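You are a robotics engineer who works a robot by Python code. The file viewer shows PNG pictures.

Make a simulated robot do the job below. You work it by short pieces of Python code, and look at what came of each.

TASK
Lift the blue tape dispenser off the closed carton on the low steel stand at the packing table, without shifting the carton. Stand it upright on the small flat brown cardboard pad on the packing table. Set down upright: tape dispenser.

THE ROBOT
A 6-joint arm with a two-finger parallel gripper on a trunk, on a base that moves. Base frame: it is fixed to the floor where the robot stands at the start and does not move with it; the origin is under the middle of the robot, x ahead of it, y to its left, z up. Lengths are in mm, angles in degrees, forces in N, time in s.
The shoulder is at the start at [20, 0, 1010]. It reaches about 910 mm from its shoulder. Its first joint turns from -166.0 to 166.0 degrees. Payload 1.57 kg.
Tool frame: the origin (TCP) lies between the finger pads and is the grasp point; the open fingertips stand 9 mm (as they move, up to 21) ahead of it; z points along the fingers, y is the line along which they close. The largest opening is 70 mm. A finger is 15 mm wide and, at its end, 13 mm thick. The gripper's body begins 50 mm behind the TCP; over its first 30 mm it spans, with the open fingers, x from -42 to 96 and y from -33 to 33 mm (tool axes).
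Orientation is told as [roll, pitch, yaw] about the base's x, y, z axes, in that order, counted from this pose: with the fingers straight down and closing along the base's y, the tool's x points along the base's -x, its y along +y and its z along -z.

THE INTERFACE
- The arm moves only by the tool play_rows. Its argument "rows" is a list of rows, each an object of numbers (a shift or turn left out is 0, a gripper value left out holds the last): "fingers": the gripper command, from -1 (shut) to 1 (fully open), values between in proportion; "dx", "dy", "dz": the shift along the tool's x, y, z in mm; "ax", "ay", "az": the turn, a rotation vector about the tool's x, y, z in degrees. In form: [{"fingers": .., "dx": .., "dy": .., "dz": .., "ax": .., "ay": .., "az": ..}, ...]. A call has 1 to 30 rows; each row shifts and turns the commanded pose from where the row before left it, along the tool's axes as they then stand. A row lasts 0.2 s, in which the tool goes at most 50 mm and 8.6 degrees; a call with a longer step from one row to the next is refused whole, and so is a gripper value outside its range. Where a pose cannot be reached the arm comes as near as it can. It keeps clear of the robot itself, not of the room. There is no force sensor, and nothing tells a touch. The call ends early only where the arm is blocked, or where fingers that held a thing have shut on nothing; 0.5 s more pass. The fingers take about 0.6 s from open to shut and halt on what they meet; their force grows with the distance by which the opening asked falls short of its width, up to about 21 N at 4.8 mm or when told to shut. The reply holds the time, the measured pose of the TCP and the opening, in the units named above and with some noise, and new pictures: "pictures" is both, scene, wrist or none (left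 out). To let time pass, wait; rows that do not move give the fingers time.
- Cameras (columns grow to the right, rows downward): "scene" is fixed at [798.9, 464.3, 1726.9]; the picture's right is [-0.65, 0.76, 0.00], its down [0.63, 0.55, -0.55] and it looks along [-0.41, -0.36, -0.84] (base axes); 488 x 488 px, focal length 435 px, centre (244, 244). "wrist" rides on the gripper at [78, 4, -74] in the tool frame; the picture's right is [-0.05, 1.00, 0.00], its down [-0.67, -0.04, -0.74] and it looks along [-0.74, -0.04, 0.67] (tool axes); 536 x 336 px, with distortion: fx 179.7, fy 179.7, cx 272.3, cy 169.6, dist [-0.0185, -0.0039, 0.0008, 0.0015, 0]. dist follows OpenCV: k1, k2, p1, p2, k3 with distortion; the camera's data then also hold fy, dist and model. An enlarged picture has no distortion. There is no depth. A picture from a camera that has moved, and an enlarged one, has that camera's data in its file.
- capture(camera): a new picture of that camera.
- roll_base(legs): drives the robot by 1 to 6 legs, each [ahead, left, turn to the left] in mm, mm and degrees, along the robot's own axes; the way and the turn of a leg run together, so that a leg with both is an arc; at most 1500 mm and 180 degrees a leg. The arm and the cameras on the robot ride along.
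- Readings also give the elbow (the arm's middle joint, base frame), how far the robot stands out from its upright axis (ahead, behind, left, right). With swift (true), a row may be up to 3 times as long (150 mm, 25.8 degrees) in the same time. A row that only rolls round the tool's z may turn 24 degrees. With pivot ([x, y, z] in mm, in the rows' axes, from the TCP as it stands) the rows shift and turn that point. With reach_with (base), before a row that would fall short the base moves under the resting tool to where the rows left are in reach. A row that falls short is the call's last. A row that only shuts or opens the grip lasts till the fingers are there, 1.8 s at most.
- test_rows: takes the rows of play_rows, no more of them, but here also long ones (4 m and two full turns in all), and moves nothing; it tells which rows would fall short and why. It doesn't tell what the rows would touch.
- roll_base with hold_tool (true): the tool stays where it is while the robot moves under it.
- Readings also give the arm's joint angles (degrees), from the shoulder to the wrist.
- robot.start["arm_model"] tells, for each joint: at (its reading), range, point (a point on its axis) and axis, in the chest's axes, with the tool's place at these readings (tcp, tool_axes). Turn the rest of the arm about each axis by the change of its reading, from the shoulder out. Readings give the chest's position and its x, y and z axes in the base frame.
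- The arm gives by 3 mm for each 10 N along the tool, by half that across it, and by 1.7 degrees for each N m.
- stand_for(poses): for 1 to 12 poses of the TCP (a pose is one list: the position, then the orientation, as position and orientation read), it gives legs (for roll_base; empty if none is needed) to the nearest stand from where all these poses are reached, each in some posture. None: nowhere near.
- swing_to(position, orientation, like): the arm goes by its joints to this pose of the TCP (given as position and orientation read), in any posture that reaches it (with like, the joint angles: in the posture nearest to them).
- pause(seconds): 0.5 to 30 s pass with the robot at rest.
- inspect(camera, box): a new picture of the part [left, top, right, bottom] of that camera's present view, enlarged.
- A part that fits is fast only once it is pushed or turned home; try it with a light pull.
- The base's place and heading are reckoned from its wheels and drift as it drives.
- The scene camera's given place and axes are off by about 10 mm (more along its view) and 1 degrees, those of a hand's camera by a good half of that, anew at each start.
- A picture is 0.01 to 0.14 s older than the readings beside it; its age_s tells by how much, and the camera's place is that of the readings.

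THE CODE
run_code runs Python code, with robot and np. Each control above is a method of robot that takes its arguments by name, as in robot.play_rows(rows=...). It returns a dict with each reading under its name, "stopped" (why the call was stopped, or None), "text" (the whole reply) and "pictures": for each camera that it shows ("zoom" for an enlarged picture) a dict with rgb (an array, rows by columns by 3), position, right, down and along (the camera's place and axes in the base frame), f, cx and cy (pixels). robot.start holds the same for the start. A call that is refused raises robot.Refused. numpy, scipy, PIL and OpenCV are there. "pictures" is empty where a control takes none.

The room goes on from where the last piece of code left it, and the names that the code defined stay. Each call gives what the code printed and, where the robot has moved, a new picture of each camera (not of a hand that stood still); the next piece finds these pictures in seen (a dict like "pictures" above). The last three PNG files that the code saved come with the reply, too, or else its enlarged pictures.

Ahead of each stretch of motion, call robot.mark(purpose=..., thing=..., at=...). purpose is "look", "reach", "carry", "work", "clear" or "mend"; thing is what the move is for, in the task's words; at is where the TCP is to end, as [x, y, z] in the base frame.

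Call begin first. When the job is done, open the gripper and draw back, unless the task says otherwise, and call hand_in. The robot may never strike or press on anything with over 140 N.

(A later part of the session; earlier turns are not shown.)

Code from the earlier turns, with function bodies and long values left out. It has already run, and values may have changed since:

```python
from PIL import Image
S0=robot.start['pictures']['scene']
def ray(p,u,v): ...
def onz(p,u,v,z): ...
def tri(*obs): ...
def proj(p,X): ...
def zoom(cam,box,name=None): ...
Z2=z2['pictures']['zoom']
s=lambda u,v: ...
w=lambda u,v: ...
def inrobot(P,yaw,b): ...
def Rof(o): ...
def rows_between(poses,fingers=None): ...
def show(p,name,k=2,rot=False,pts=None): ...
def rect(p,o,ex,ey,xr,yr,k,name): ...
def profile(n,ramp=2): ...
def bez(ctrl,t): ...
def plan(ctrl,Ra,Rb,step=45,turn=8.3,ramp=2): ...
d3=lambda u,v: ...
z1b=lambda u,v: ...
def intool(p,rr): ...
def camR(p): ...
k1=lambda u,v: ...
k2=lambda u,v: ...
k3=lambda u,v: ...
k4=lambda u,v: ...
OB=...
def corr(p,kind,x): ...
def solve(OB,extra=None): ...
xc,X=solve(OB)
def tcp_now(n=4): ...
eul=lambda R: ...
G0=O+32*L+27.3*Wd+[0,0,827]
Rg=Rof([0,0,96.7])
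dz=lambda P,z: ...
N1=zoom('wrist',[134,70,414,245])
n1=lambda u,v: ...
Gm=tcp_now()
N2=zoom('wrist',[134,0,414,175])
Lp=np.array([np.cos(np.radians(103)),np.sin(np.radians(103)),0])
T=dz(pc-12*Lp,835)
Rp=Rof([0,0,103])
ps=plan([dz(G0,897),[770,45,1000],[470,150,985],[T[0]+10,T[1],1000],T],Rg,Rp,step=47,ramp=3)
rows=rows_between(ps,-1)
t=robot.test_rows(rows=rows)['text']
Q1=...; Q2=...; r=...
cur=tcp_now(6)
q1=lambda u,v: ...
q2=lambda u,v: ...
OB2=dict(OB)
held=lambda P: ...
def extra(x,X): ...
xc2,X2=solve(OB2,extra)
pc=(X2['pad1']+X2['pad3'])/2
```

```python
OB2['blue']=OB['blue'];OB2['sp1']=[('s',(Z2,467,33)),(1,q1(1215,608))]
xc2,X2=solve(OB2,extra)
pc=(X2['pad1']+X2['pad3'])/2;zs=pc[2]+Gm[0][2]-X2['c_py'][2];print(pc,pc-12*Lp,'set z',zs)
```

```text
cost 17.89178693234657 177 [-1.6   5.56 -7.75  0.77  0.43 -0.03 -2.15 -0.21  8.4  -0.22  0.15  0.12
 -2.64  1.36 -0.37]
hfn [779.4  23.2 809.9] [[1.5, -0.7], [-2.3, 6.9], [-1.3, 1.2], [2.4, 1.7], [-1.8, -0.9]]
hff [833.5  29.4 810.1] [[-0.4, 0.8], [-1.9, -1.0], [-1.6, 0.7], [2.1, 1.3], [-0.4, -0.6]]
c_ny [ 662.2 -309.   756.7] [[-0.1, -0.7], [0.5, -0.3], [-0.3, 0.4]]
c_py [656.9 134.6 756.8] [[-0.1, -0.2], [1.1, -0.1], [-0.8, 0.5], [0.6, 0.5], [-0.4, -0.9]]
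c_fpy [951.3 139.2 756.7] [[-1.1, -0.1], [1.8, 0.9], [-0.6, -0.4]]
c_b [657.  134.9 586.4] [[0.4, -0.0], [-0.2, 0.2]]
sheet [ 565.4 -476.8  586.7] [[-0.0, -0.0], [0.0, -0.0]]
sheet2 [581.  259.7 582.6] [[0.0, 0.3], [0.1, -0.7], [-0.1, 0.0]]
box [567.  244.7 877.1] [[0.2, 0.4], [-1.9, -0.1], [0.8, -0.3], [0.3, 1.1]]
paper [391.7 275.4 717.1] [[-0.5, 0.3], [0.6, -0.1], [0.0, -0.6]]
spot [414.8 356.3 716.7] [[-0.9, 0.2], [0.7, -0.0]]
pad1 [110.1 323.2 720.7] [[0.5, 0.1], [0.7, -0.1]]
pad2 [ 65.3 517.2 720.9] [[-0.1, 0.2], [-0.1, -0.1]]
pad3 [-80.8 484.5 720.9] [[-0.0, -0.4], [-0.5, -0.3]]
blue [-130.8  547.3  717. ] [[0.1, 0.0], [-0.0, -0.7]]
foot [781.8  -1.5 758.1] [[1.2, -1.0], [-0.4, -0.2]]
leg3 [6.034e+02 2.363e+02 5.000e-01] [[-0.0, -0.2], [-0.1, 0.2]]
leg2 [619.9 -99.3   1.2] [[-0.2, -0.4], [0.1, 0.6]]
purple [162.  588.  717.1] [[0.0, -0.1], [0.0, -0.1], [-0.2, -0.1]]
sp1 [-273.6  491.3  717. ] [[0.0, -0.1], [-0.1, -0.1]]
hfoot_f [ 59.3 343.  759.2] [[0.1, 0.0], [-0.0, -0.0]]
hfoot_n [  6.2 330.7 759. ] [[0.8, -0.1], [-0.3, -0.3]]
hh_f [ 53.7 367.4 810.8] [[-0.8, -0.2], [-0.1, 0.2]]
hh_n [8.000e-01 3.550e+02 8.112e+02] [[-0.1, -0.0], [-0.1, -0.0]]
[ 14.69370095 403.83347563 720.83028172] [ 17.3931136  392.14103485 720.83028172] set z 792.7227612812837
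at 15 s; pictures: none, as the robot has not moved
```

```python
Tf=dz(pc-12*Lp,zs-0.8)
ps=[cur,(dz((cur[0]+Tf)/2,819),Rp),(dz(Tf,806),Rp),(dz(Tf,798),Rp),(dz(Tf,794),Rp),(Tf,Rp)]
robot.mark(purpose='carry',thing='blue tape dispenser',at=Tf.round(1).tolist())
r=robot.play_rows(rows=rows_between(ps,-1),pictures='both');print(r['text'],r['stopped'])
c2=tcp_now(6);print(c2[0],eul(c2[1]))
U1=zoom('wrist',[134,0,414,175]);show(U1,'u1.png',2)
U2=zoom('scene',[362,205,457,300]);show(U2,'u2.png',2)
```

```text
time_s: 16.2
position: [17.1, 393.1, 793.6]
orientation: [-0.2, 0.1, 103.0]
gripper_width: 54.8
joint angles: [-87.5, 37.9, 0.0, 110.6, -0.4, 31.3, 4.4]
elbow: [78.2, 180.1, 1271.8]
joints allow a turn about the tool's z of: [170.0, -170.0]
robot x, y, heading: [137.2, -66.7, 19.3]
stands out: [372.0, 360.0, 522.0, 315.0]
chest position: [135.8, -64.4, 1008.5]
chest axes: [[0.9427, 0.3336, -0.0002], [-0.3336, 0.9427, -0.0029], [-0.0008, 0.0028, 1.0]] None
[ 16.86757857 392.91294744 793.50701104] [-4.000e-02  8.000e-02  1.028e+02]
at 16 s; pictures: scene, wrist, u1.png, u2.png
```

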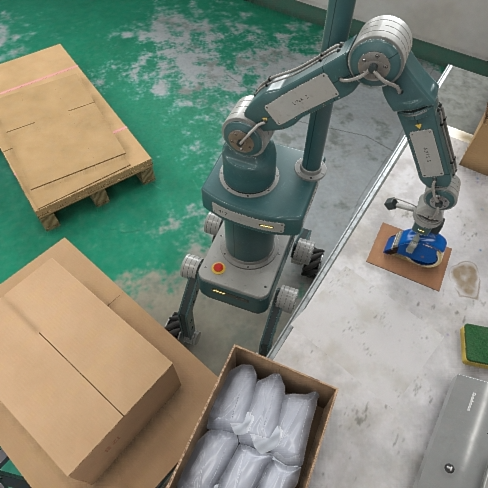

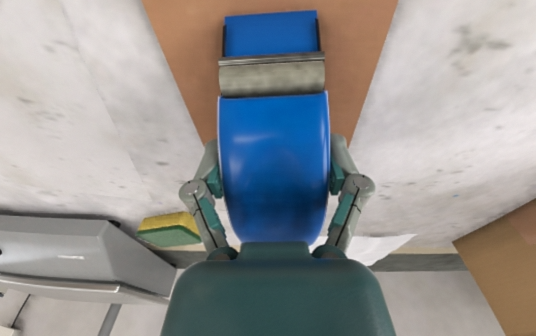

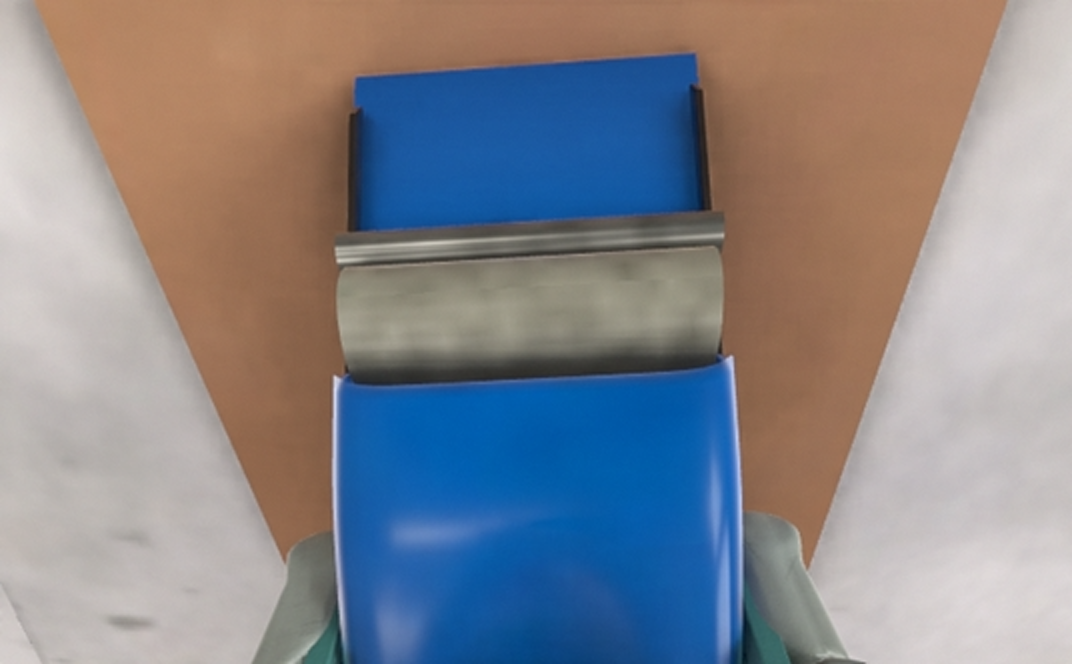

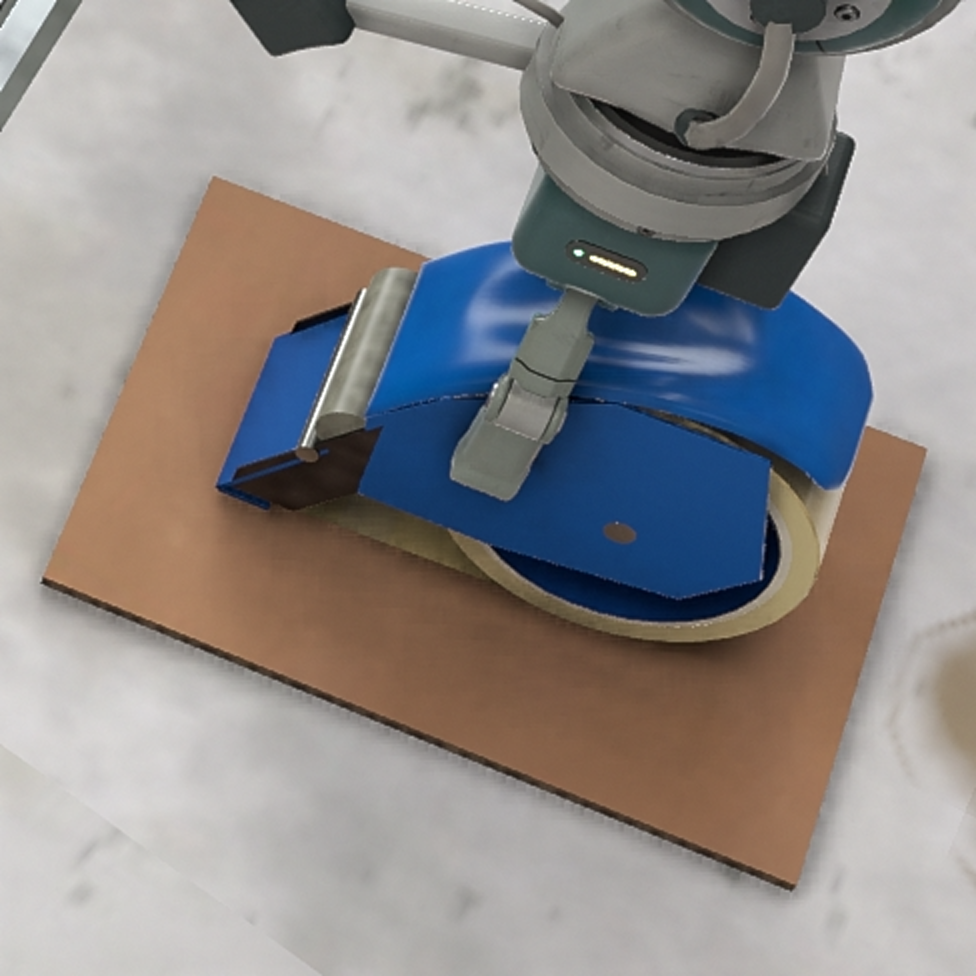

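```python
r=robot.play_rows(rows=[{'dz':1.5,'fingers':-1}]);print(r['position'],r['stopped'])
robot.mark(purpose='clear',thing='blue tape dispenser',at=dz(Tf,935).round(1).tolist())
r=robot.play_rows(rows=[{'fingers':1}]);print(r['position'],r['gripper_width'],r['stopped'])
V1=zoom('wrist',[134,0,414,175]);show(V1,'v1.png',2)
if r['gripper_width']>67:
    r=robot.play_rows(rows=[{'dz':-d,'fingers':1} for d in (10,22,34,38,27,12)],pictures='both');print(r['text'],r['stopped'])
V2=zoom('scene',[362,205,457,300]);show(V2,'v2.png',2)
Sf=robot.capture(camera='scene')['pictures']['scene']
df=np.abs(Sf['rgb'].astype(int)-S0['rgb'].astype(int)).max(2)
Image.fromarray(np.clip(df*4,0,255).astype(np.uint8)).resize((976,976)).save('diff.png')
```

```text
[17.3, 393.1, 793.6] None
[17.8, 393.2, 790.7] 69.7 None
time_s: 18.9
position: [14.6, 391.1, 933.9]
orientation: [-0.2, 0.2, 103.2]
gripper_width: 69.7
joint angles: [-87.7, 22.6, 0.0, 107.7, -0.2, 49.7, 4.2]
elbow: [101.3, 107.6, 1328.1]
joints allow a turn about the tool's z of: [160.0, -170.0]
robot x, y, heading: [137.2, -66.7, 19.3]
stands out: [372.0, 359.0, 522.0, 315.0]
chest position: [136.0, -64.8, 1008.5]
chest axes: [[0.9427, 0.3336, -0.0002], [-0.3336, 0.9427, -0.0025], [-0.0007, 0.0024, 1.0]] None
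at 19 s; pictures: scene, wrist, v1.png, v2.png, diff.png
```

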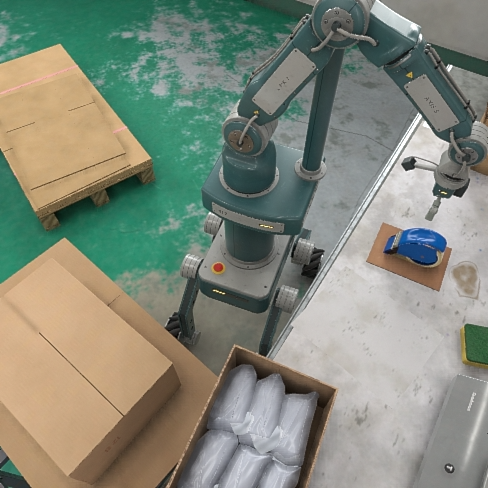

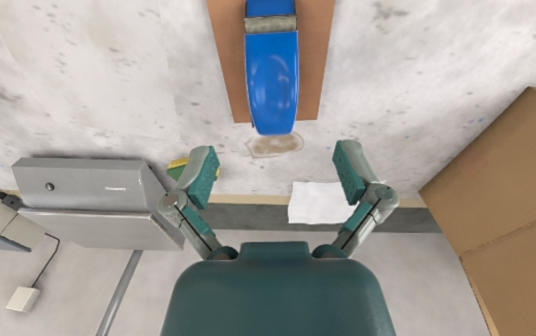

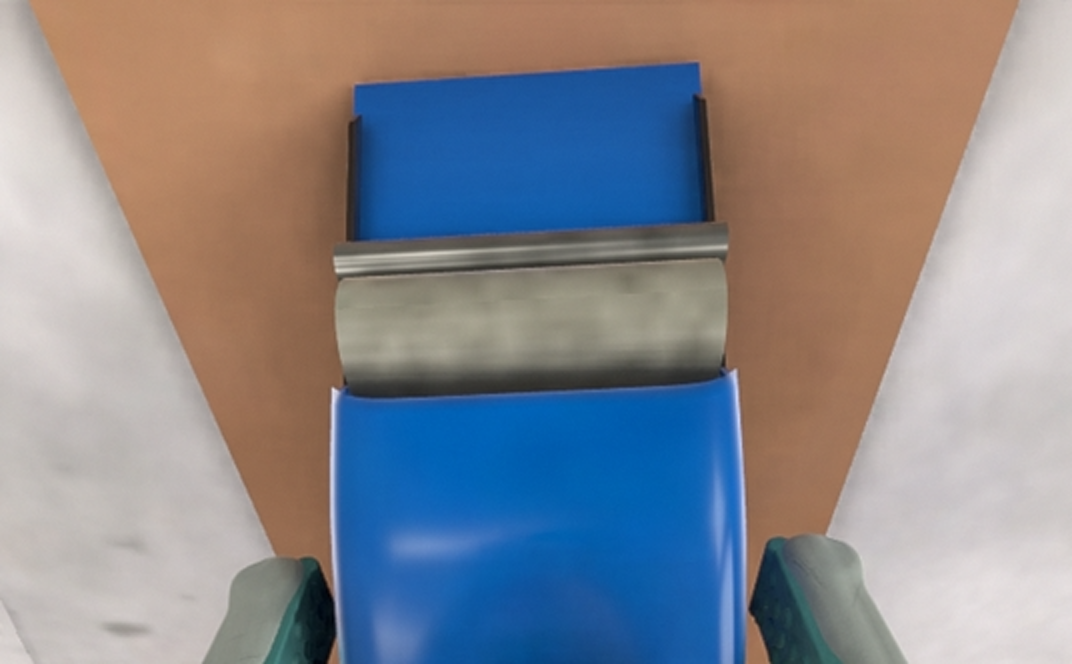

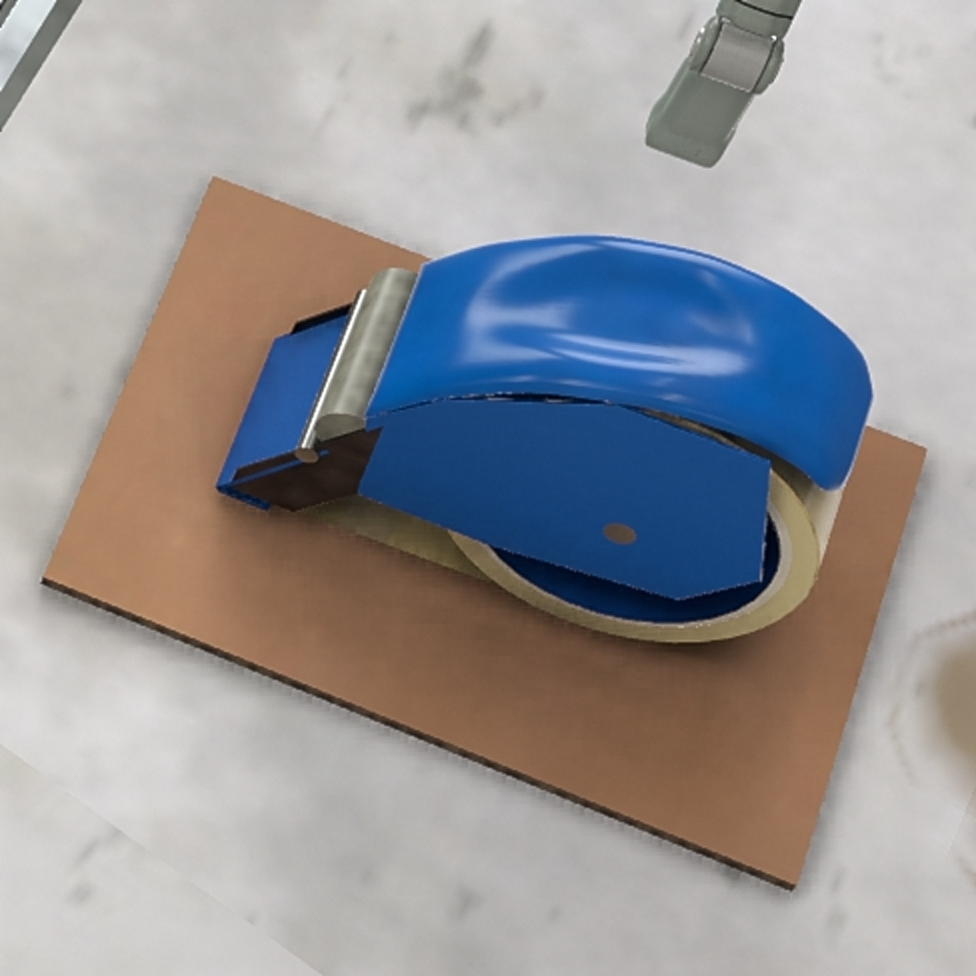

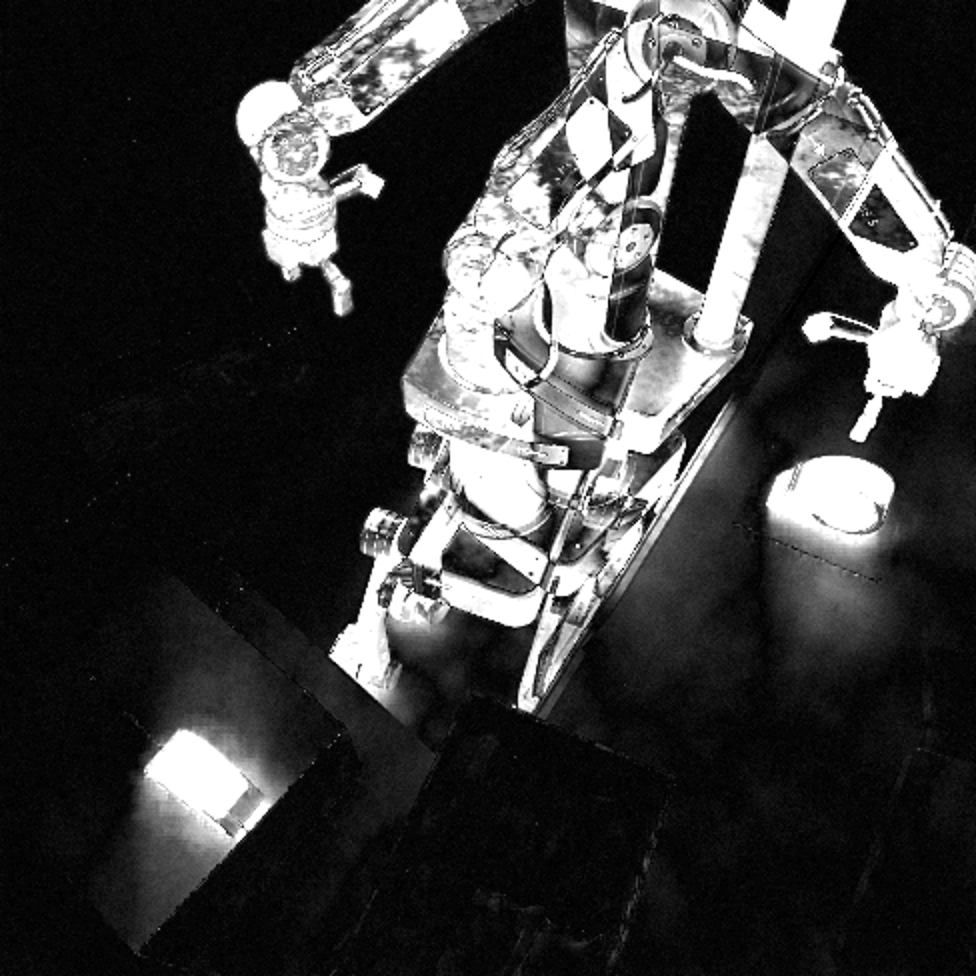

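Request:
hand_in()

```text
Handed in.
```

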